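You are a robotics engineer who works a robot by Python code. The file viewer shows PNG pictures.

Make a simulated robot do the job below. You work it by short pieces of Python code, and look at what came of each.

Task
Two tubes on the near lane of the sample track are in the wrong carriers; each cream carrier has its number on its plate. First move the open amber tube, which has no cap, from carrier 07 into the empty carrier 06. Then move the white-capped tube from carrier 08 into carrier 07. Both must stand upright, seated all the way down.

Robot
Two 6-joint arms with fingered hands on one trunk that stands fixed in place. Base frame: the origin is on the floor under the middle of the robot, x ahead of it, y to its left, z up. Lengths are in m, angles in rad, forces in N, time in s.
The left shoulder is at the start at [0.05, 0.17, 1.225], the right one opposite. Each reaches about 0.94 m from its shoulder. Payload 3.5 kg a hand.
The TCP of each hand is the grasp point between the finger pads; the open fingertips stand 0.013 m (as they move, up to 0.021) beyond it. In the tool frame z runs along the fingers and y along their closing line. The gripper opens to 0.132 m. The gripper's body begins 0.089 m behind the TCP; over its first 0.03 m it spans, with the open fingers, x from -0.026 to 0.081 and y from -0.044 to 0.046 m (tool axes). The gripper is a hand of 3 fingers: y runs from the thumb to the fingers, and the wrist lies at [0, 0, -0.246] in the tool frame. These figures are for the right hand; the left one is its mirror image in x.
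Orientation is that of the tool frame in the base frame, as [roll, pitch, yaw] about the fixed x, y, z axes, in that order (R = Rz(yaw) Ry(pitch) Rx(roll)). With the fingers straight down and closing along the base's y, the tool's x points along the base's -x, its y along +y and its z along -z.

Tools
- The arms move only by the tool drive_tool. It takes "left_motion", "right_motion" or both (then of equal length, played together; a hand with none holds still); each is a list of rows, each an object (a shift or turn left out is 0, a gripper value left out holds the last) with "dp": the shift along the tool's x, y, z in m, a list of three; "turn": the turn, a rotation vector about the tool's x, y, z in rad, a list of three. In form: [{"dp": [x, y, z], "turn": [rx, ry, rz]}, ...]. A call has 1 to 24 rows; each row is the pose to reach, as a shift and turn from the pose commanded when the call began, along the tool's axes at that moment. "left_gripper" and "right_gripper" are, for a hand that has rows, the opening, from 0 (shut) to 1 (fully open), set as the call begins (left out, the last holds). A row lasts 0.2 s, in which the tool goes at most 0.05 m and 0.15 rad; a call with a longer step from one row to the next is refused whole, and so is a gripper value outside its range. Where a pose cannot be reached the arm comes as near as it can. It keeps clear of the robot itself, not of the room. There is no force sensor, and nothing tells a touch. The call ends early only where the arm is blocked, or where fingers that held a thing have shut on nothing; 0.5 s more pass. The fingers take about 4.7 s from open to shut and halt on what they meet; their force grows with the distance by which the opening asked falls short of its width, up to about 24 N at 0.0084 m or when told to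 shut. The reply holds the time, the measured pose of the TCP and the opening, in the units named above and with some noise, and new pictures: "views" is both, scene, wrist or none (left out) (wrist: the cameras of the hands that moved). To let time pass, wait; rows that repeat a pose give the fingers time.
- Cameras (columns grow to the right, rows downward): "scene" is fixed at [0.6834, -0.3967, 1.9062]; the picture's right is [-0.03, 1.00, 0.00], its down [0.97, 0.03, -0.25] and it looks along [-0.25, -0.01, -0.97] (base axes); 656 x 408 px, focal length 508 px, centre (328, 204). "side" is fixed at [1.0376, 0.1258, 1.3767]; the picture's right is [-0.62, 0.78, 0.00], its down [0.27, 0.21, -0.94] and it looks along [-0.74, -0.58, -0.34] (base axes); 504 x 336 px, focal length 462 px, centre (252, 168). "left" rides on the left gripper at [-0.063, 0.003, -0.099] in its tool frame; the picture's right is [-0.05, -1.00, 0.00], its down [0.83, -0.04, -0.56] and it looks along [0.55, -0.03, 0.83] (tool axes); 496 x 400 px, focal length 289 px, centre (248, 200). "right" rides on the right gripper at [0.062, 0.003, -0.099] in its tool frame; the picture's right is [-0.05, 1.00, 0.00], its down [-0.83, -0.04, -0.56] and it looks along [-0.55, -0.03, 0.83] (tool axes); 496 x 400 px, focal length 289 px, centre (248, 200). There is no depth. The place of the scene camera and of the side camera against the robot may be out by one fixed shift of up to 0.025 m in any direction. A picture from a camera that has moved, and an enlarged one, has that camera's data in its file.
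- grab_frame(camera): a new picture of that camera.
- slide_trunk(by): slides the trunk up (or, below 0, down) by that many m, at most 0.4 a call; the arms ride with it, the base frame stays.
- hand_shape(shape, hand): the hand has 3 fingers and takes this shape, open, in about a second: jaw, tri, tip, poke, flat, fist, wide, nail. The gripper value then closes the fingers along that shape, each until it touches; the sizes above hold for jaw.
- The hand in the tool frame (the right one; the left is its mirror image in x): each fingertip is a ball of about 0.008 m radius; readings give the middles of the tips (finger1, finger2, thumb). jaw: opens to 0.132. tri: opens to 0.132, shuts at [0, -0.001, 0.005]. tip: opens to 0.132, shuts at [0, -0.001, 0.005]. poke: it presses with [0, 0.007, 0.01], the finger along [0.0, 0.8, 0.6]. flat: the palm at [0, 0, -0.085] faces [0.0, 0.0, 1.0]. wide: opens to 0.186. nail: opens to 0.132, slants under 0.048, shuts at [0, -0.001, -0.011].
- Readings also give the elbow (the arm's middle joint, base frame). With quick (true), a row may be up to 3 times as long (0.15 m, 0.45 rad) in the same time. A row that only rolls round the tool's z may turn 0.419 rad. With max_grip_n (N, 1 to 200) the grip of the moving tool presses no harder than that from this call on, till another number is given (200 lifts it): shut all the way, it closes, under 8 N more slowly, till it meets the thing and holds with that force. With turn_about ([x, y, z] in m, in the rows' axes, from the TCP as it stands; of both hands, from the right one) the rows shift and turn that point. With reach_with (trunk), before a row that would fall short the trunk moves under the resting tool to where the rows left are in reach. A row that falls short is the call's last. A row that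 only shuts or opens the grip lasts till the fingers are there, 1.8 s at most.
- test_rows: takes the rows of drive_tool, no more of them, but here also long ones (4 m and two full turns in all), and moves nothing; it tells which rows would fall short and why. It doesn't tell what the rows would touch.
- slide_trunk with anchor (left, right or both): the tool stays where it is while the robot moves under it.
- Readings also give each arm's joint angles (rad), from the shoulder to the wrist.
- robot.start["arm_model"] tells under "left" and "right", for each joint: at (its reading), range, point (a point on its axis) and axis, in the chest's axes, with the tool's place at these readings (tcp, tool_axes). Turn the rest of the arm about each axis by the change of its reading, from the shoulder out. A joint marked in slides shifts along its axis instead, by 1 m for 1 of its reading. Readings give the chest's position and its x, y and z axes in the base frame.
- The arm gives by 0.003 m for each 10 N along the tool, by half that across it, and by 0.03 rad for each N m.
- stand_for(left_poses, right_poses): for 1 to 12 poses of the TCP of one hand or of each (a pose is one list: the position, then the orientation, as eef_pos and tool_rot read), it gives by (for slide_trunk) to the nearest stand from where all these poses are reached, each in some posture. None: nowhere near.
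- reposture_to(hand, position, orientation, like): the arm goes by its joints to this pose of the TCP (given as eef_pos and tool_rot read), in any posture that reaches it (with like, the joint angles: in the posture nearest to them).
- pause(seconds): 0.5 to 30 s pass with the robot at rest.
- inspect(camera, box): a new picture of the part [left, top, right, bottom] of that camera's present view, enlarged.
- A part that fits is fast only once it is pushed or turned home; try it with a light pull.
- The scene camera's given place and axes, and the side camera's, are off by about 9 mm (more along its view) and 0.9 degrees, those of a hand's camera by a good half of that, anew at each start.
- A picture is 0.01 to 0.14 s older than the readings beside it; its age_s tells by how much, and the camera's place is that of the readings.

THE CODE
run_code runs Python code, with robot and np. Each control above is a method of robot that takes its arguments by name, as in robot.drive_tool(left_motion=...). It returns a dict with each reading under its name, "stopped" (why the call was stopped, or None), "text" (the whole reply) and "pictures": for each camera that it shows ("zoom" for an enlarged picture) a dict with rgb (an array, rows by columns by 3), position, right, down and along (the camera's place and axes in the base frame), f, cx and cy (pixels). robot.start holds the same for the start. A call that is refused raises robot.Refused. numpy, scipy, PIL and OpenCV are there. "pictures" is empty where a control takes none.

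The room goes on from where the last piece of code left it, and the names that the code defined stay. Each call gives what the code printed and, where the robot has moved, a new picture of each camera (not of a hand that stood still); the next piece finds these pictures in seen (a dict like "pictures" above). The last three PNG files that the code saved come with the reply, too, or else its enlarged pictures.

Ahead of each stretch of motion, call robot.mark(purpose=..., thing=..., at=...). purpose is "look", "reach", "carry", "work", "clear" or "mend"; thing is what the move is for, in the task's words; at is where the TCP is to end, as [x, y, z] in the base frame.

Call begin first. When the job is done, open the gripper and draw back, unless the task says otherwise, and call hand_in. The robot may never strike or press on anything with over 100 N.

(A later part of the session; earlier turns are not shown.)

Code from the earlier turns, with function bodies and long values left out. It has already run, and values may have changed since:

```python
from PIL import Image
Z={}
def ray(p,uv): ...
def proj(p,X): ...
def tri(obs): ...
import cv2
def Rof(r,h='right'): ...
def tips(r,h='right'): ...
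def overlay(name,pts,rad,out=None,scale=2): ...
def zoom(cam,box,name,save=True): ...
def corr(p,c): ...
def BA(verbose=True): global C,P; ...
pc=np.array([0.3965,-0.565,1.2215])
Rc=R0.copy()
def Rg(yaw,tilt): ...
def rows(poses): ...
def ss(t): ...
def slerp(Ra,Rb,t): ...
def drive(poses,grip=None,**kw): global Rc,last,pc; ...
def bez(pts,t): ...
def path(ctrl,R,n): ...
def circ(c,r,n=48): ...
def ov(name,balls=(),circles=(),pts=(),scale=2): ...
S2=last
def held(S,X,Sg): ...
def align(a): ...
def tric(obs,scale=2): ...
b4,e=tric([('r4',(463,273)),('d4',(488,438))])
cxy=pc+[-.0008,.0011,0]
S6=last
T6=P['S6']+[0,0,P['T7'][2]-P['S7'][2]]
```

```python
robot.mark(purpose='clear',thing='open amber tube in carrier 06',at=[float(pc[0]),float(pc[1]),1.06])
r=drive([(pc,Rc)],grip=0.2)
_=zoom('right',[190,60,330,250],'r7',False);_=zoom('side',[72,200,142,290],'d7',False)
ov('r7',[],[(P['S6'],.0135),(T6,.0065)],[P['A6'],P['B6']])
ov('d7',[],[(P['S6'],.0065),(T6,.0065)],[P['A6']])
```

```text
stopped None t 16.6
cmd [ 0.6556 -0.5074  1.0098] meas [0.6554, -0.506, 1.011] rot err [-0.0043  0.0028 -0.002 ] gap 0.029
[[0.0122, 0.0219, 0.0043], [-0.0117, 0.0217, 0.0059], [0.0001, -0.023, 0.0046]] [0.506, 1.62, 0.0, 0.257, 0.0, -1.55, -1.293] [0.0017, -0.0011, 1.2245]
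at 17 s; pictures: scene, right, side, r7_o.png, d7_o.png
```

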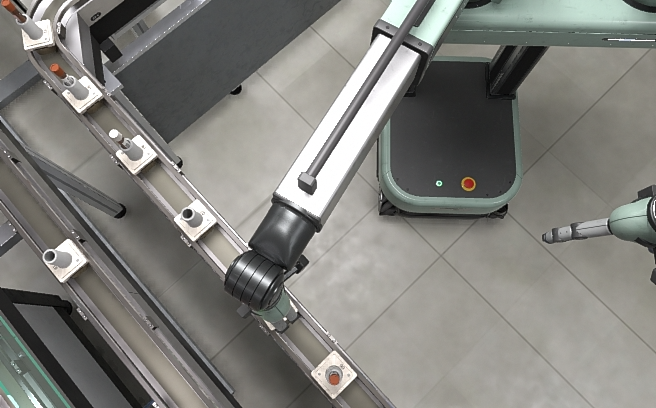

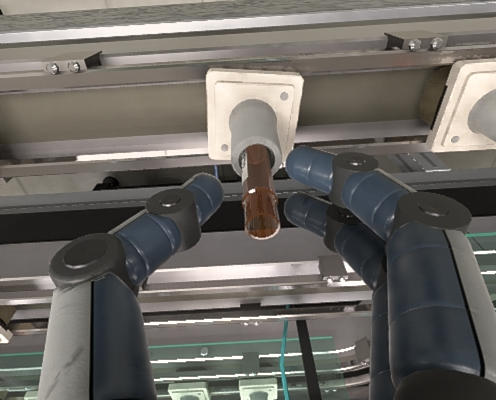

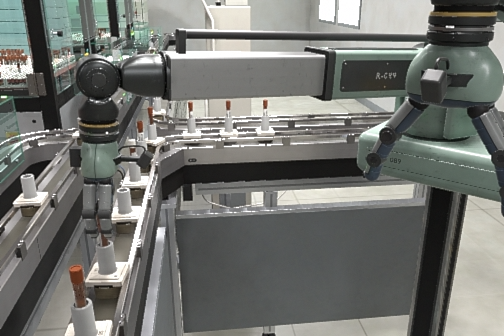

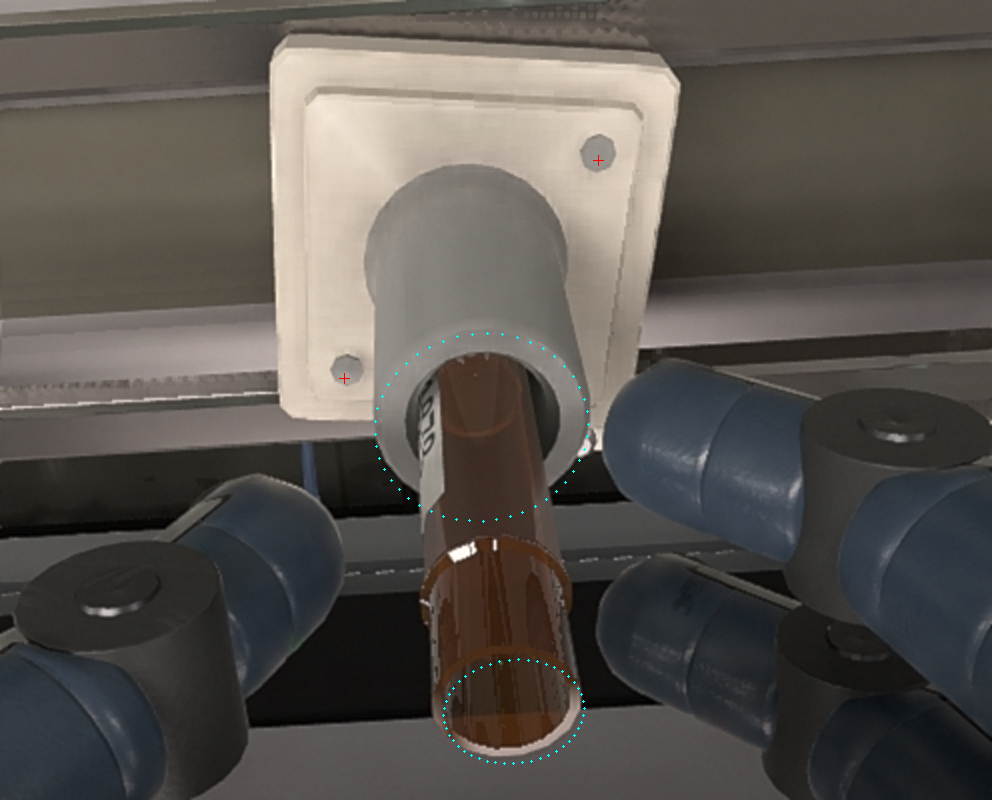

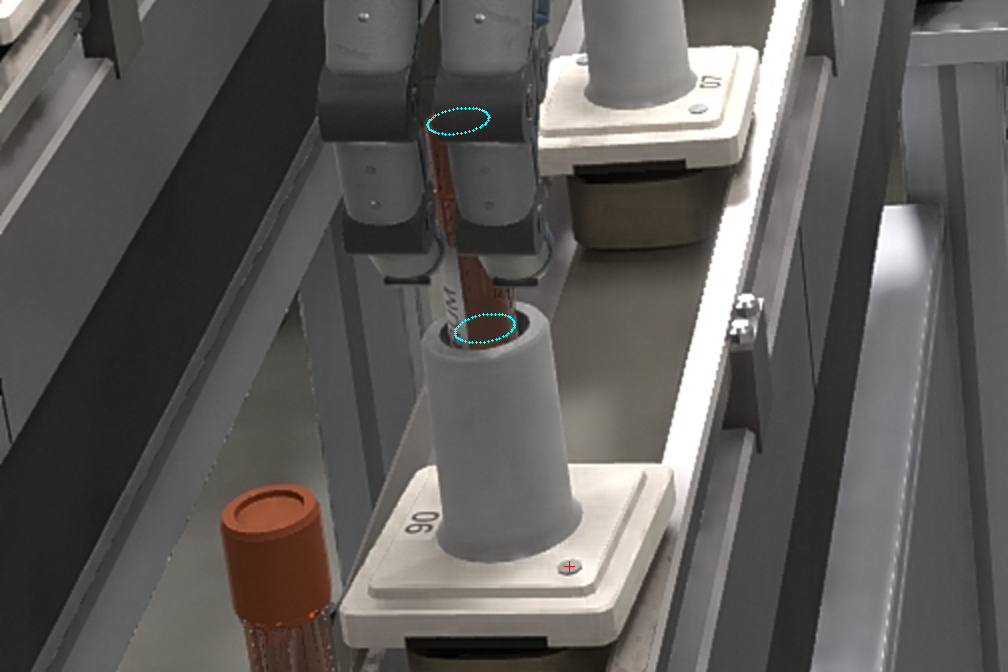

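```python
from scipy.interpolate import PchipInterpolator
def via(pts,R,n):
    pts=np.array([pc]+[np.array(p,float) for p in pts]); s=np.r_[0,np.cumsum(np.linalg.norm(np.diff(pts,axis=0),axis=1))]; s/=s[-1]
    f=PchipInterpolator(s,pts)
    return [(f(ss((i+1)/n)),slerp(Rc,R,ss((i+1)/n))) for i in range(n)]
R2=Rg(-45,5); OFF2=np.array([0,.0036,.005])
G2=np.array([.3605,-.8061,1.004])-R2@OFF2
pre2=G2+[0,0,.052]
ps=via([pc+[0,0,.025],pc+[-.002,-.002,.045],pc+[-.04,-.04,.07],(pc+pre2)/2+[0,0,.052],pre2+[.035,.035,.018],pre2],R2,22)
print(np.array([p for p,_ in ps]))
t=robot.test_rows(right_motion=rows(ps))['text'];print(t)
assert t.startswith('every')
robot.mark(purpose='reach',thing='white-capped tube in carrier 08',at=[float(v) for v in G2])
r=drive(ps,grip=0.24)
S8=last
_=zoom('right',[170,45,350,235],'r8',False);_=zoom('side',[95,110,170,195],'d8',False);_=zoom('side',[72,200,142,290],'d8b',False)
for n in ('r8','d8'): ov(n,tips(S8),[(P['S8'],.0135),(P['T8'],.0075)],[P['A8'],P['B8']])
ov('d8b',[],[(P['S6'],.0065),(T6,.0065)],[P['A6']])
```

```text
[[ 0.6556 -0.5074  1.0127]
 [ 0.6556 -0.5074  1.0209]
 [ 0.6556 -0.5074  1.0339]
 [ 0.6542 -0.5088  1.0519]
 [ 0.6469 -0.5161  1.0651]
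 [ 0.629  -0.534   1.0759]
 [ 0.6095 -0.5536  1.0807]
 [ 0.5896 -0.5737  1.0831]
 [ 0.568  -0.5956  1.0851]
 [ 0.5454 -0.6185  1.0865]
 [ 0.5224 -0.6419  1.0872]
 [ 0.4997 -0.665   1.0874]
 [ 0.4772 -0.6877  1.0868]
 [ 0.4554 -0.7098  1.0857]
 [ 0.4349 -0.7307  1.0841]
 [ 0.4161 -0.7497  1.0821]
 [ 0.3993 -0.7666  1.08  ]
 [ 0.385  -0.781   1.0769]
 [ 0.3735 -0.7925  1.0711]
 [ 0.3649 -0.8011  1.0657]
 [ 0.3595 -0.8065  1.0622]
 [ 0.3576 -0.8083  1.061 ]]
every row is in reach
right fingertips at the last pose, as now bent (base frame): [[0.365, -0.784, 1.055], [0.381, -0.801, 1.057], [0.342, -0.824, 1.057]]
stopped None t 21.7
cmd [ 0.3576 -0.8083  1.061 ] meas [0.3575, -0.8098, 1.0613] rot err [-0.0039  0.0043 -0.0038] gap 0.0334
[[0.0115, 0.0233, 0.0052], [-0.0119, 0.0231, 0.0052], [0.0003, -0.0252, 0.0033]] [1.133, 1.691, 0.0, 0.274, 0.031, -1.613, -1.918] [0.0013, -0.0016, 1.2245]
at 22 s; pictures: scene, right, side, r8_o.png, d8_o.png, d8b_o.png
```

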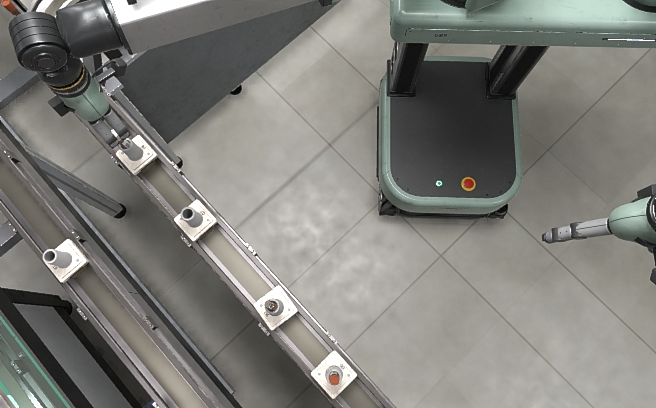

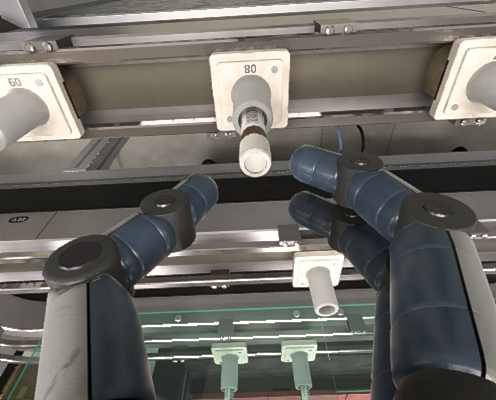

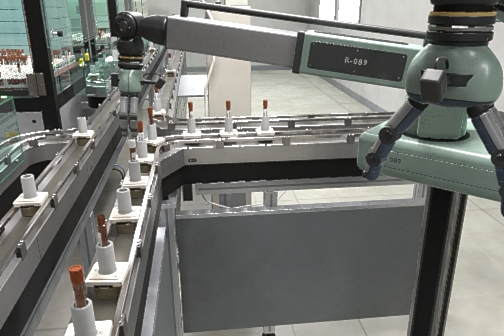

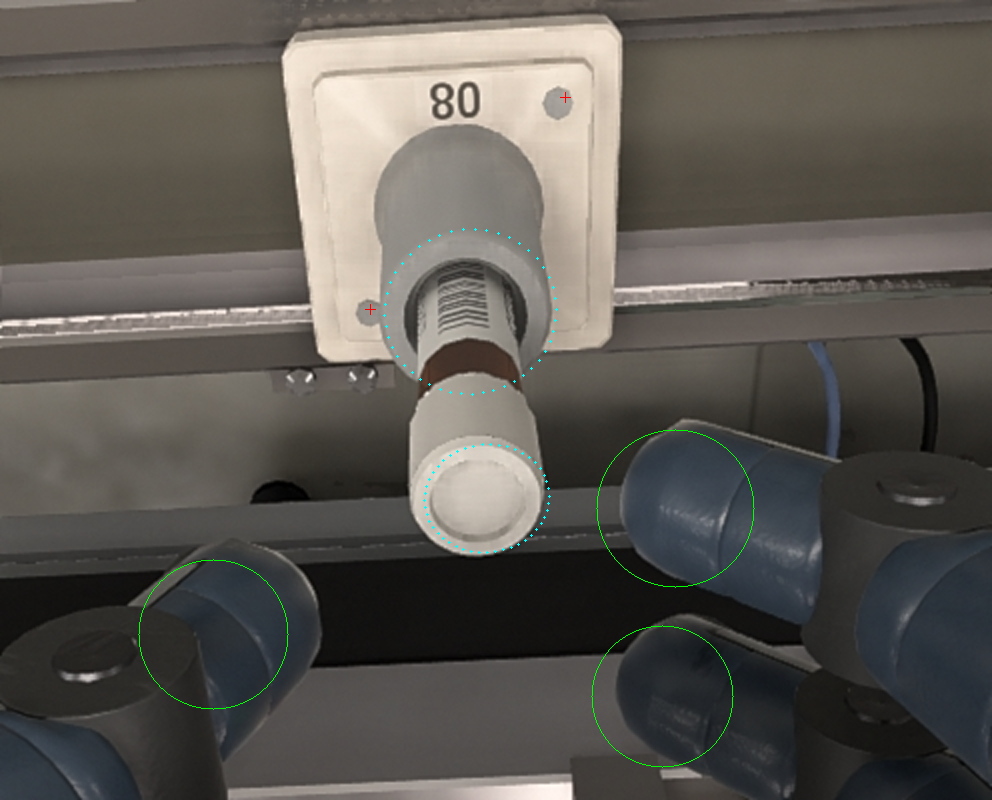

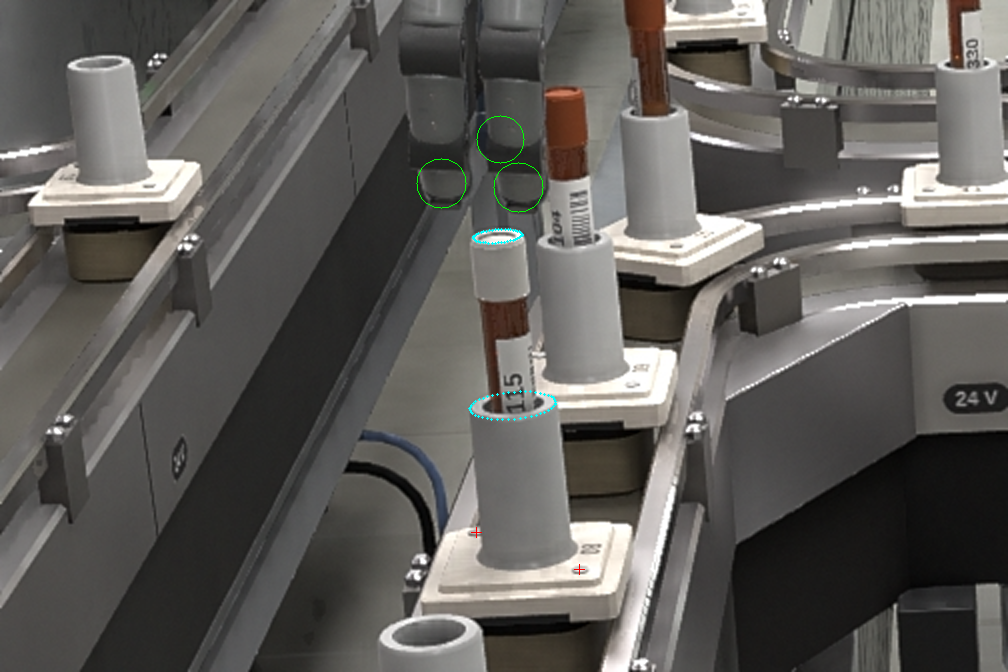

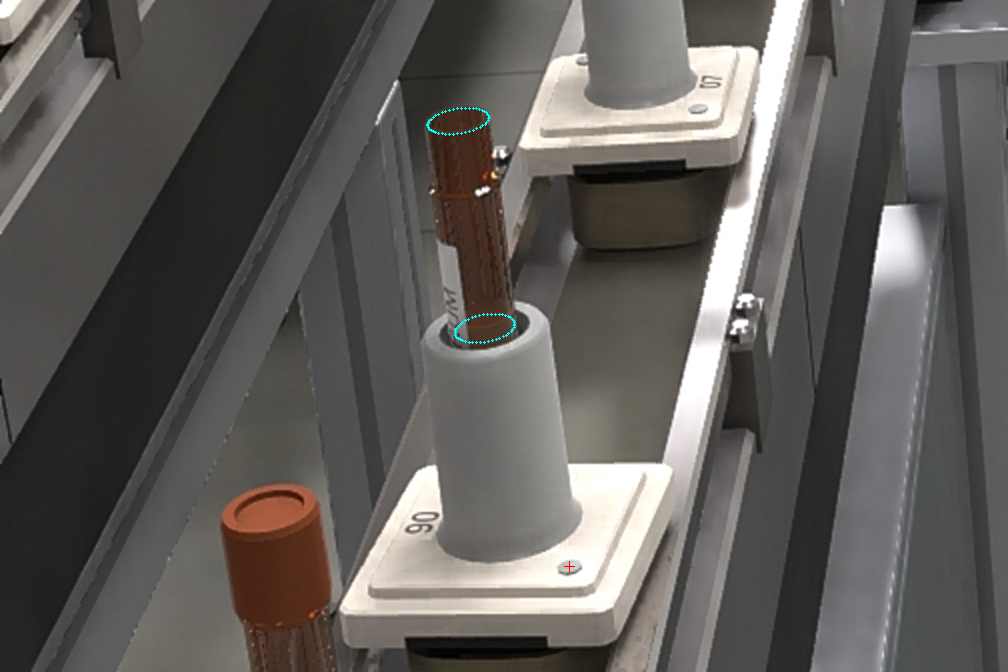

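```python
def atz(n,uv,z,scale=2):
    o,d=ray(corr(Z[n],C),np.array(uv)/scale); return o+d*(z-o[2])/d[2]
top2=atz('r2',(521,484),1.0294); ring2=atz('r2',(514,373),1.0130)
gp=ring2+(ring2-top2)*(0.0068/0.0164)
nest=Rof(S2).T@(gp-np.array(S2['right_eef_pos']));print('nest',nest,top2,ring2)
cap=atz('r8',(479,499),1.0343);print(cap,atz('r8',(466,314),.9773))
want=np.array([cap[0],cap[1],1.004])-Rof(S8)@nest
print(want,want-np.array(S8['right_eef_pos']))
```

```text
nest [0.0001 0.0054 0.005 ] [ 0.4955 -0.6715  1.0294] [ 0.4957 -0.6713  1.013 ]
[ 0.3597 -0.8065  1.0343] [ 0.36   -0.8068  0.9773]
[ 0.3556 -0.8101  1.009 ] [-0.0019 -0.0003 -0.0523]
at 22 s; pictures: none, as the robot has not moved
```

```python
G2=pc+[-.0015,-.0002,-.0523]
robot.mark(purpose='reach',thing='white-capped tube in carrier 08',at=[float(v) for v in G2])
r=drive(path([G2],R2,6),grip=0.2)
assert not r['stopped']
r=drive([(G2,R2)],grip=0.0,max_grip_n=8)
S9=last
_=zoom('right',[180,110,340,290],'r9',False);_=zoom('side',[95,110,170,195],'d9',False)
for n in ('r9','d9'): ov(n,[],[(P['S8'],.0135),(P['T8'],.0075)],[P['A8'],P['B8']])
```

```text
stopped None t 23.2
cmd [ 0.3561 -0.8085  1.0087] meas [0.3553, -0.8084, 1.0088] rot err [-0.0039  0.0043 -0.0038] gap 0.0264
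[[0.0124, 0.0211, 0.0054], [-0.0116, 0.0223, 0.0057], [-0.0006, -0.0226, 0.0041]] [1.134, 1.616, 0.0, 0.269, 0.031, -1.538, -1.923] [0.0013, -0.0016, 1.2245]
stopped None t 25.5
cmd [ 0.3561 -0.8085  1.0087] meas [0.3554, -0.8083, 1.0088] rot err [-0.0039  0.0043 -0.0038] gap 0.0054
[[0.0121, 0.0028, 0.0042], [-0.0122, 0.012, 0.005], [0.0, -0.0109, 0.0026]] [1.134, 1.616, 0.0, 0.267, 0.031, -1.538, -1.923] [0.0013, -0.0015, 1.2245]
at 25 s; pictures: scene, right, side, r9_o.png, d9_o.png
```

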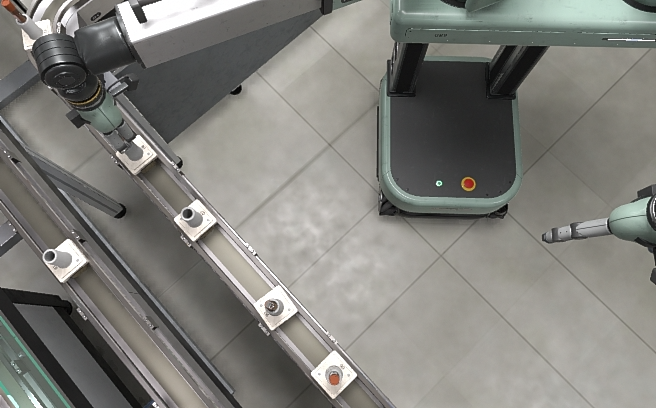

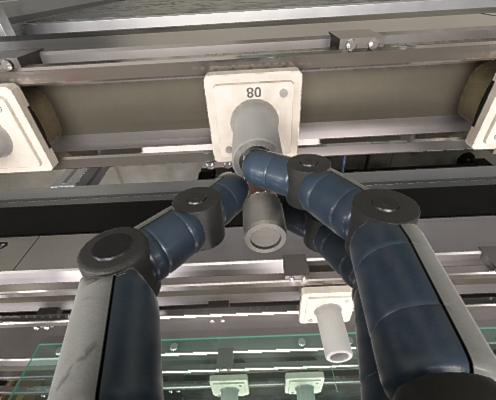

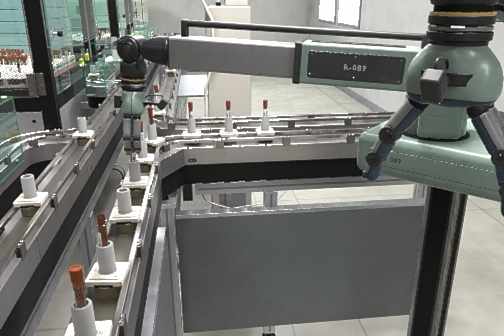

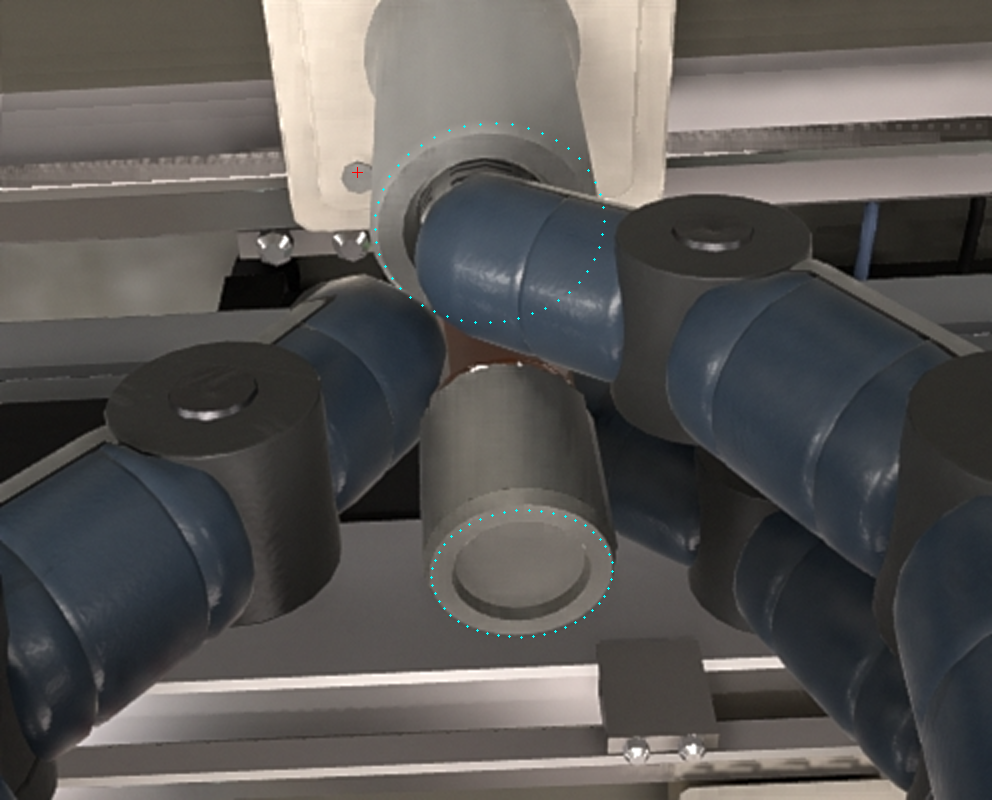

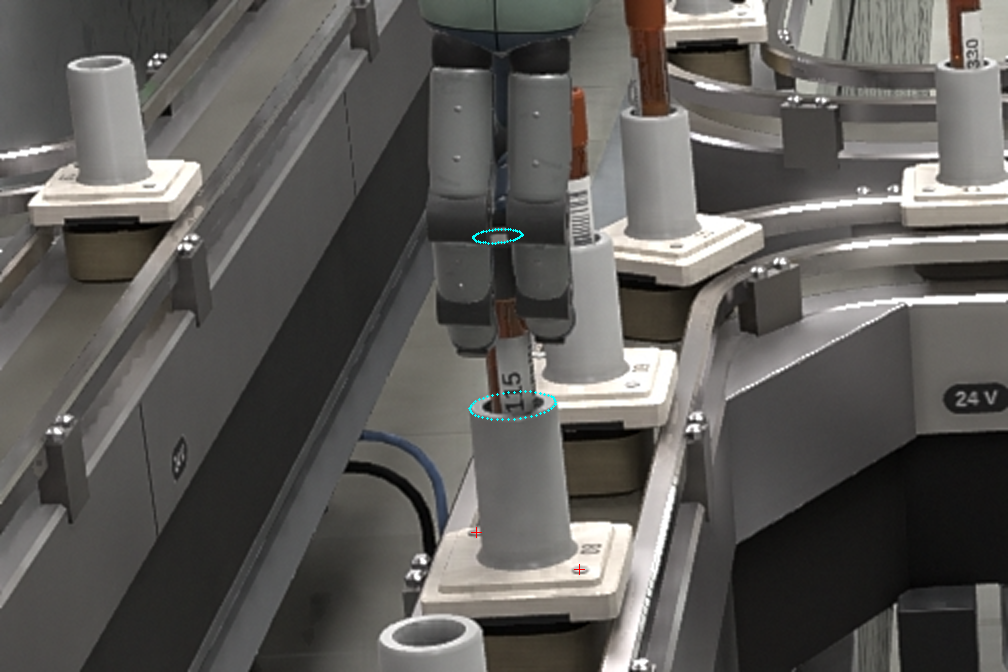

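```python
D87=P['S7']-P['S8']
robot.mark(purpose='carry',thing='white-capped tube to carrier 07',at=[float(v) for v in G2+D87])
ps=path([G2+[0,0,0.066]],R2,9)
t=robot.test_rows(right_motion=rows(ps))['text'];print(t);assert t.startswith('every')
r=drive(ps)
S10=last
_=zoom('right',[190,70,330,270],'r10',False);_=zoom('side',[95,100,170,185],'d10',False);_=zoom('scene',[85,105,175,180],'s10',False)
tt=held(S10,P['T8'],S9)
for n in ('r10','d10','s10'): ov(n,[],[(P['S8'],.0135),(tt,.0075),(tt-[0,0,.1],.0065)],[P['A8'],P['B8']])
```

```text
every row is in reach
right fingertips at the last pose, as now bent (base frame): [[0.35, -0.798, 1.07], [0.373, -0.808, 1.07], [0.348, -0.816, 1.072]]
stopped None t 27.9
cmd [ 0.3561 -0.8085  1.0747] meas [0.3562, -0.8081, 1.0751] rot err [-0.0039  0.0043 -0.0038] gap 0.0045
[[0.012, 0.0036, 0.0042], [-0.0125, 0.0127, 0.0047], [0.0007, -0.0108, 0.0044]] [1.134, 1.71, 0.0, 0.274, 0.031, -1.632, -1.918] [0.0013, -0.0016, 1.2245]
at 28 s; pictures: scene, right, side, r10_o.png, d10_o.png, s10_o.png
```

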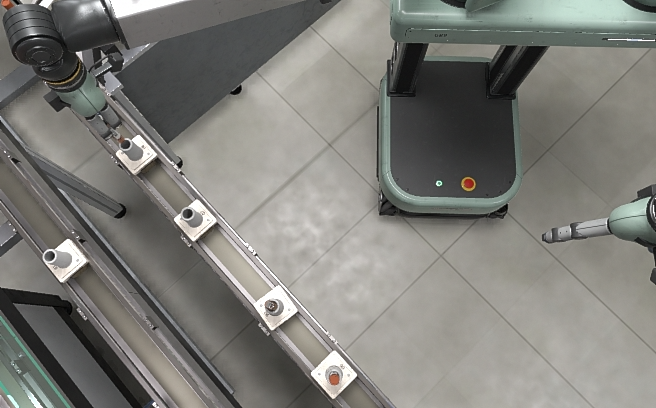

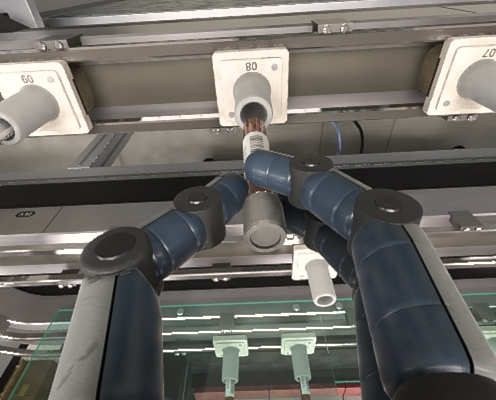

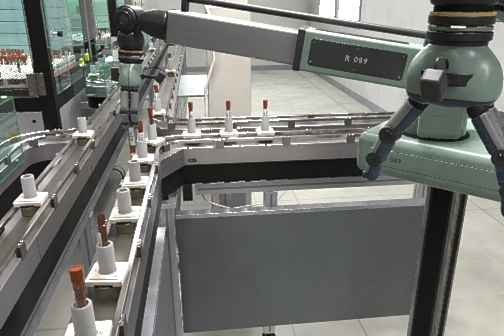

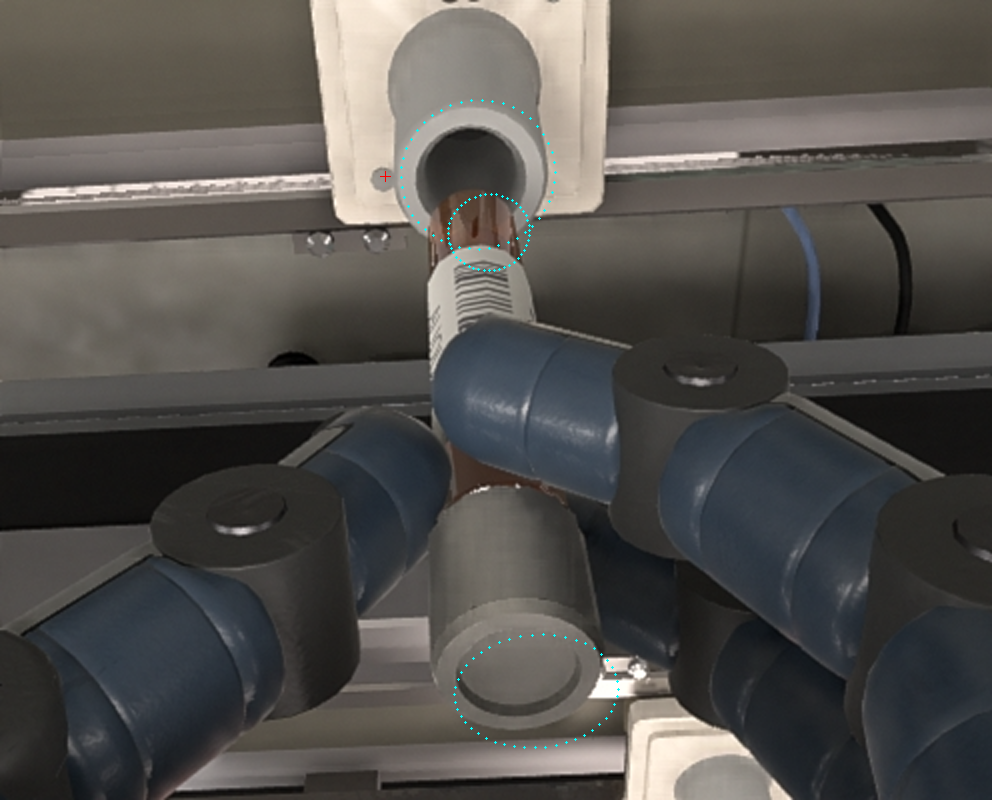

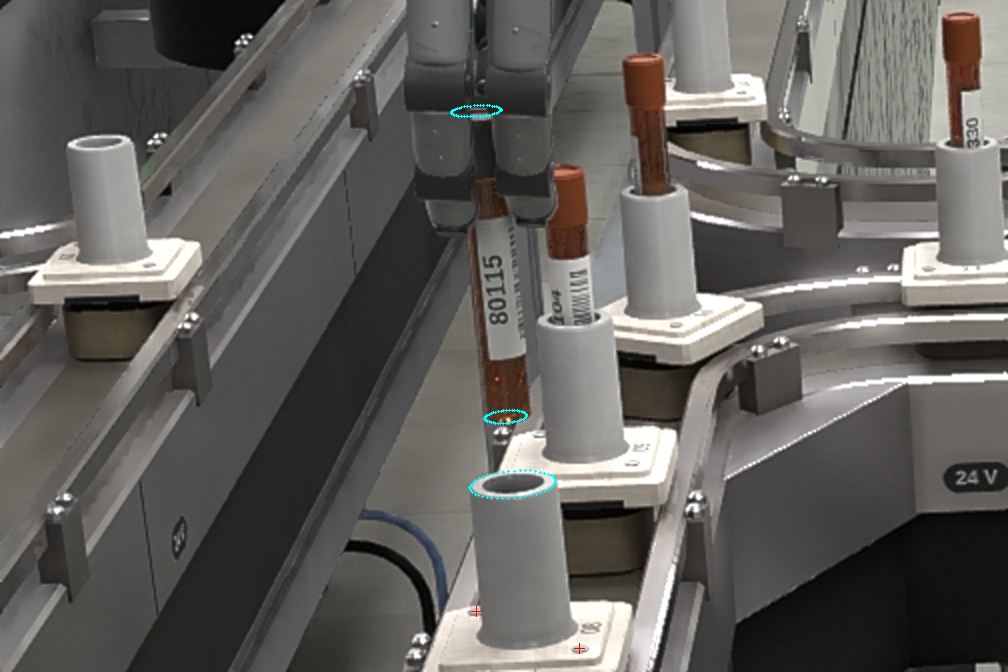

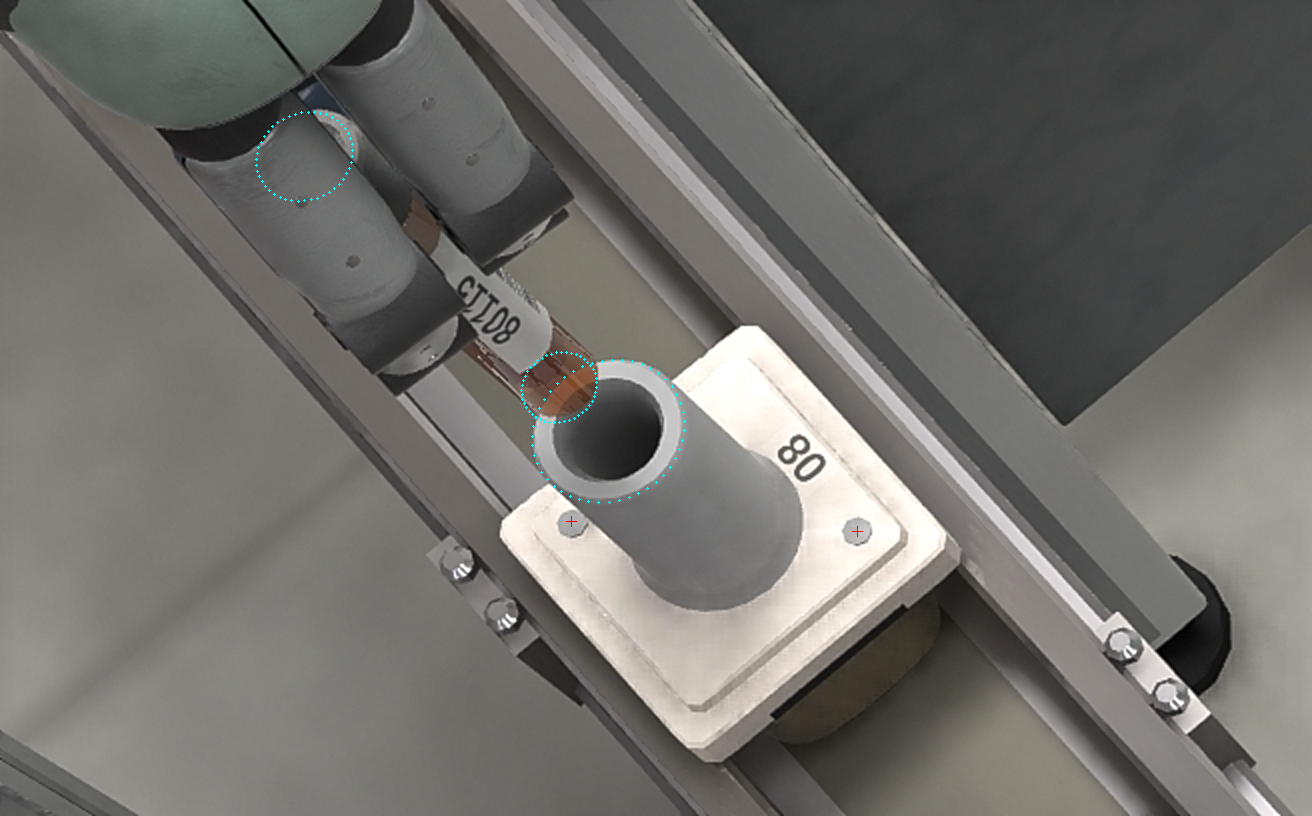

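```python
H7=G2+D87+[0,0,.053]
ps=path([pc+[0.035,0.04,0.006],H7+[0,0,0.03],H7],R2,12)
t=robot.test_rows(right_motion=rows(ps))['text'];print(t);assert t.startswith('every')
r=drive(ps)
S11=last
_=zoom('right',[190,70,330,270],'r11',False);_=zoom('side',[88,135,153,205],'d11',False);_=zoom('scene',[150,180,240,250],'s11',False)
for n in ('r11','d11','s11'): ov(n,[],[(P['S7'],.0135),(P['S7']+[0,0,.01],.0065),(P['S7']+[0,0,.06],.0065),(P['S7']+[0,0,.11],.0075)],[P['A7'],P['B7']])
```

```text
every row is in reach
right fingertips at the last pose, as now bent (base frame): [[0.484, -0.664, 1.057], [0.506, -0.675, 1.058], [0.482, -0.683, 1.058]]
stopped None t 30.8
cmd [ 0.4897 -0.6751  1.0617] meas [0.4887, -0.6746, 1.0626] rot err [-0.0039  0.0043 -0.0038] gap 0.0046
[[0.012, 0.0036, 0.0042], [-0.0125, 0.0127, 0.0047], [0.0007, -0.0108, 0.0044]] [0.859, 1.7, 0.0, 0.232, 0.009, -1.614, -1.646] [0.0015, -0.0014, 1.2245]
at 31 s; pictures: scene, right, side, r11_o.png, d11_o.png, s11_o.png
```

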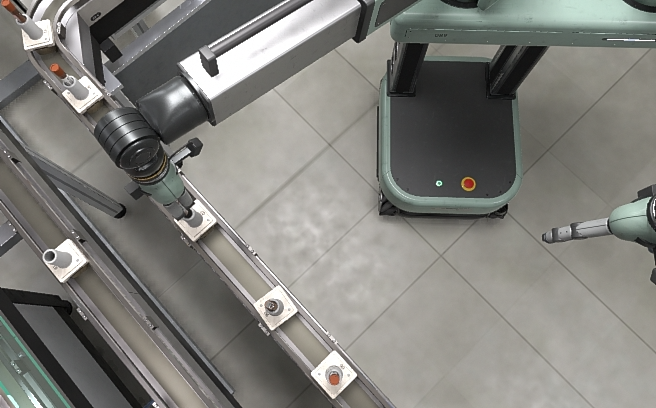

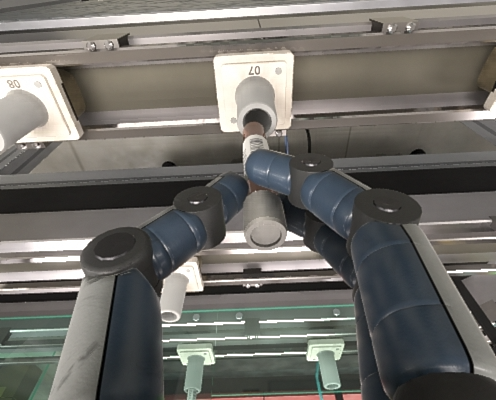

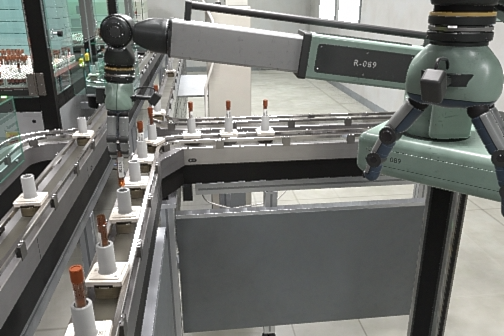

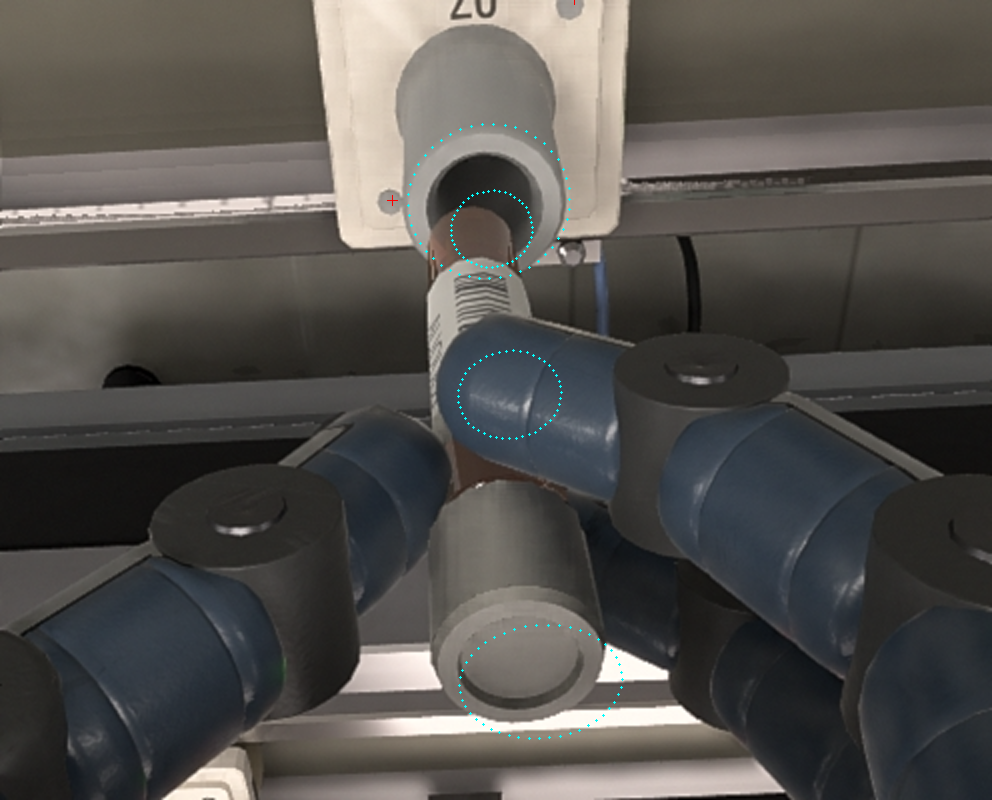

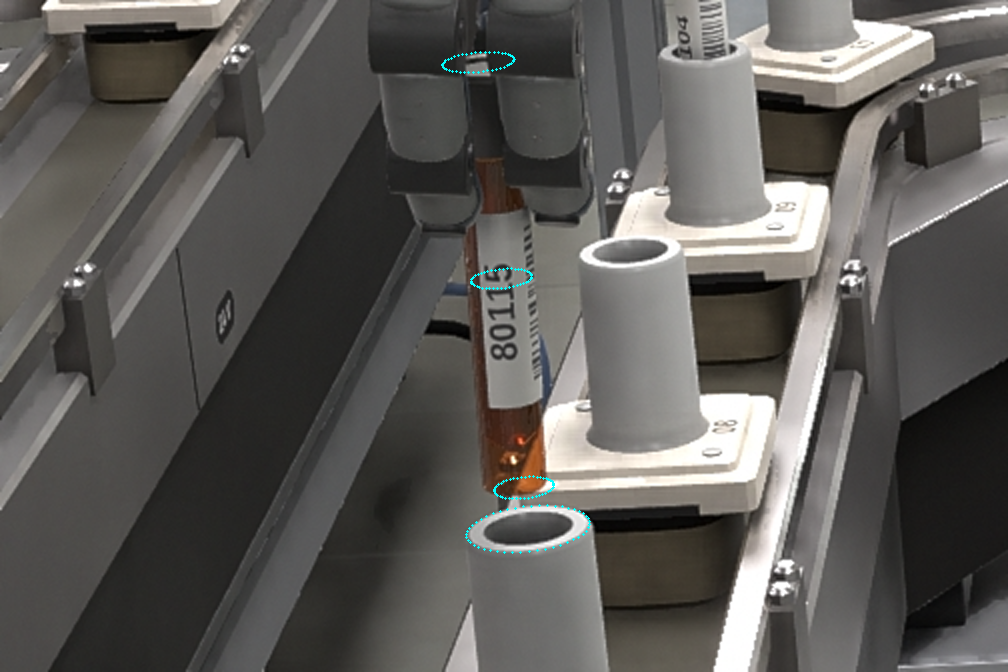

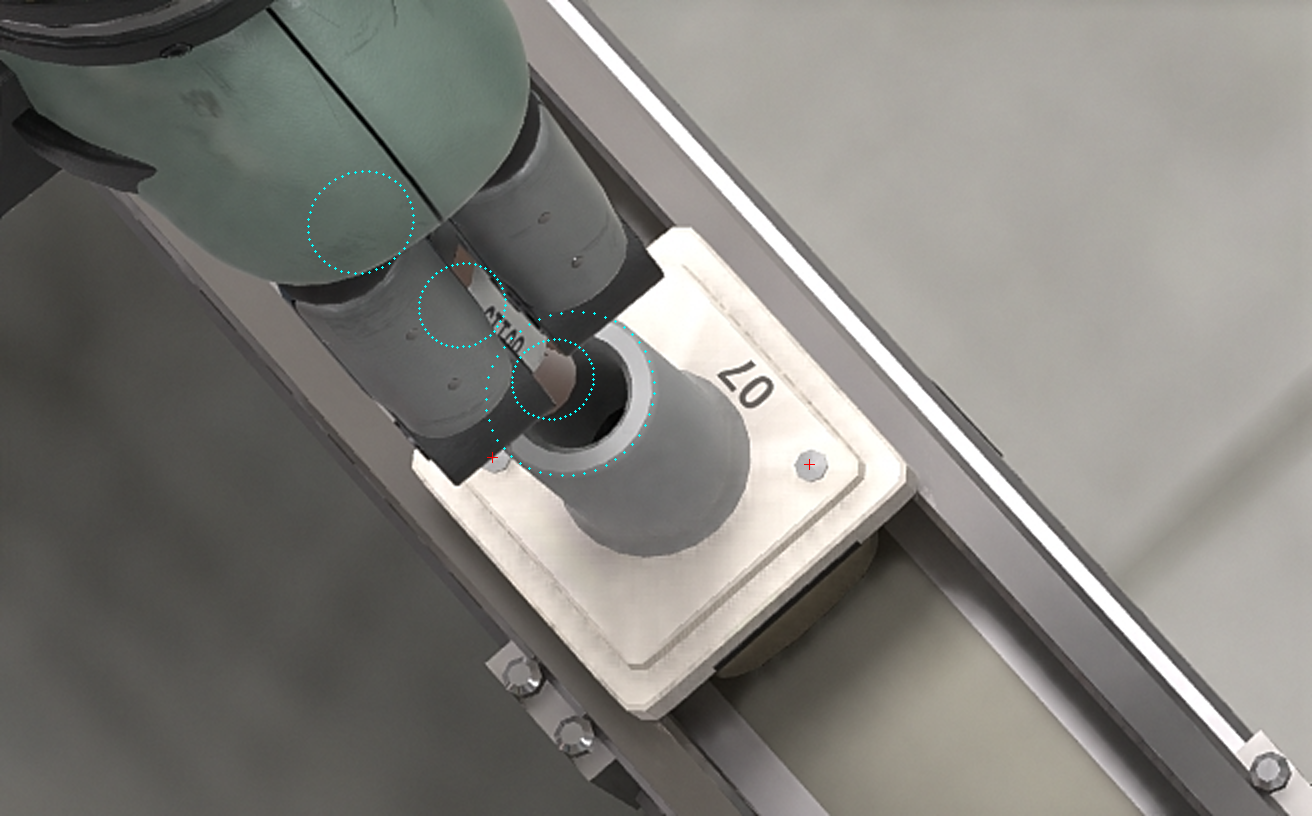

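```python
b,e=tric([('r11',(476,240)),('d11',(514,484)),('s11',(536,372))]);print(b,e,b-P['S7'])
top=atz('r11',(525,654),b[2]+.0995);print(top,top-b)
print(tric([('r11',(525,654)),('d11',(480,59))]))
_=zoom('right',[190,70,330,270],'r12',False);_=zoom('side',[88,135,153,205],'d12',False)
a=np.hstack([np.array(Z[n]['rgb'])[40:380,170:330] for n in ('r10','r11','r12')]).astype(np.uint8)
Image.fromarray(cv2.resize(a,None,fx=2.5,fy=2.5,interpolation=cv2.INTER_CUBIC)).save('cmp.png')
ov('d12',[],[(b,.0065),(b*.7+top*.3,.0065),(b*.45+top*.55,.0065),(top,.0075)])
```

```text
[ 0.4936 -0.6761  0.9873] [0.0002 0.0008 0.0006] [-0.0006 -0.0031  0.01  ]
[ 0.4907 -0.6715  1.0868] [-0.0029  0.0046  0.0995]
(array([ 0.4923, -0.6732,  1.0865]), array([0.0015, 0.0015]))
at 31 s; pictures: cmp.png, d12_o.png
```

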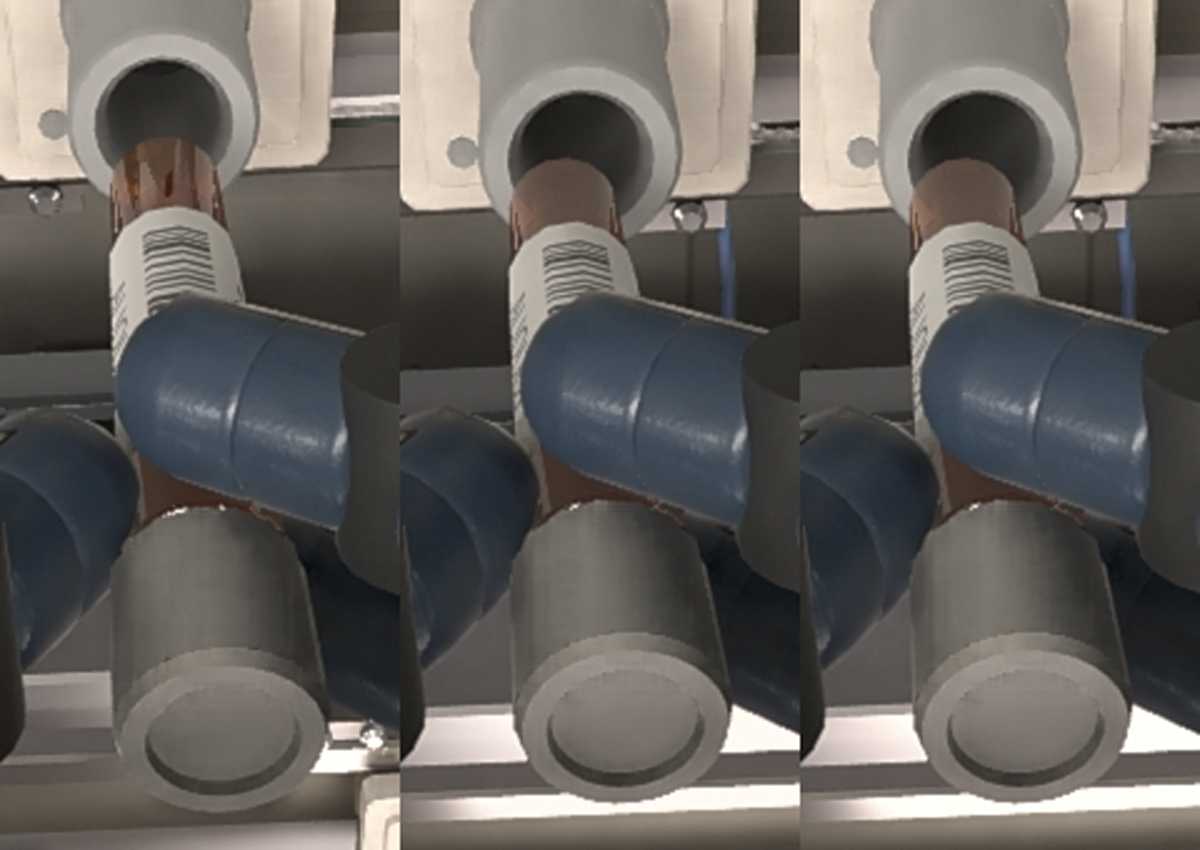

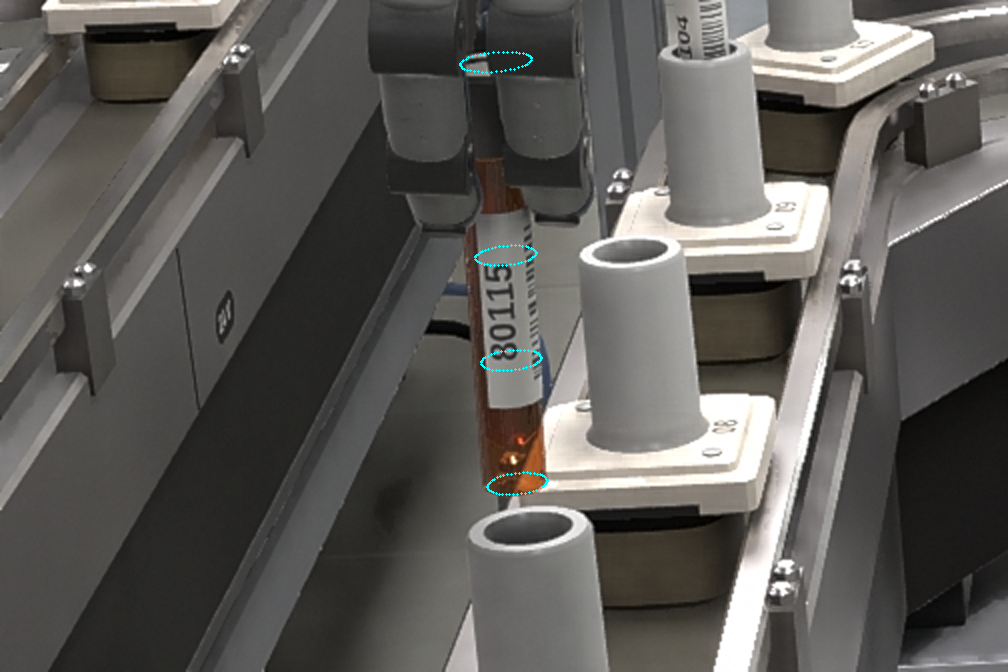

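```python
bb=np.array([.4941,-.6764,.9878]); Bt=Rc.T@(bb-pc)
R2b=align(np.array([-.0018,.0030,.1]))@Rc
tgt=np.array([P['S7'][0]-.0003,P['S7'][1]+.0003,.9803])
r=drive(path([tgt-R2b@Bt],R2b,4))
S13=last
_=zoom('right',[190,70,330,270],'r13',False);_=zoom('side',[88,135,153,205],'d13',False);_=zoom('scene',[150,180,240,250],'s13',False)
for n in ('r13','d13','s13'): ov(n,[],[(P['S7'],.0135),(P['S7']+[0,0,.003],.0065),(P['S7']+[0,0,.053],.0065),(P['S7']+[0,0,.103],.0075)],[P['A7'],P['B7']])
```

```text
stopped None t 32.1
cmd [ 0.4908 -0.6736  1.0542] meas [0.4895, -0.6738, 1.0547] rot err [ 0.0017  0.0024 -0.0034] gap 0.0046
[[0.012, 0.0036, 0.0042], [-0.0125, 0.0127, 0.0047], [0.0007, -0.0108, 0.0044]] [0.855, 1.688, 0.0, 0.239, 0.01, -1.637, -1.642] [0.0015, -0.0014, 1.2245]
at 32 s; pictures: scene, right, side, r13_o.png, d13_o.png, s13_o.png
```

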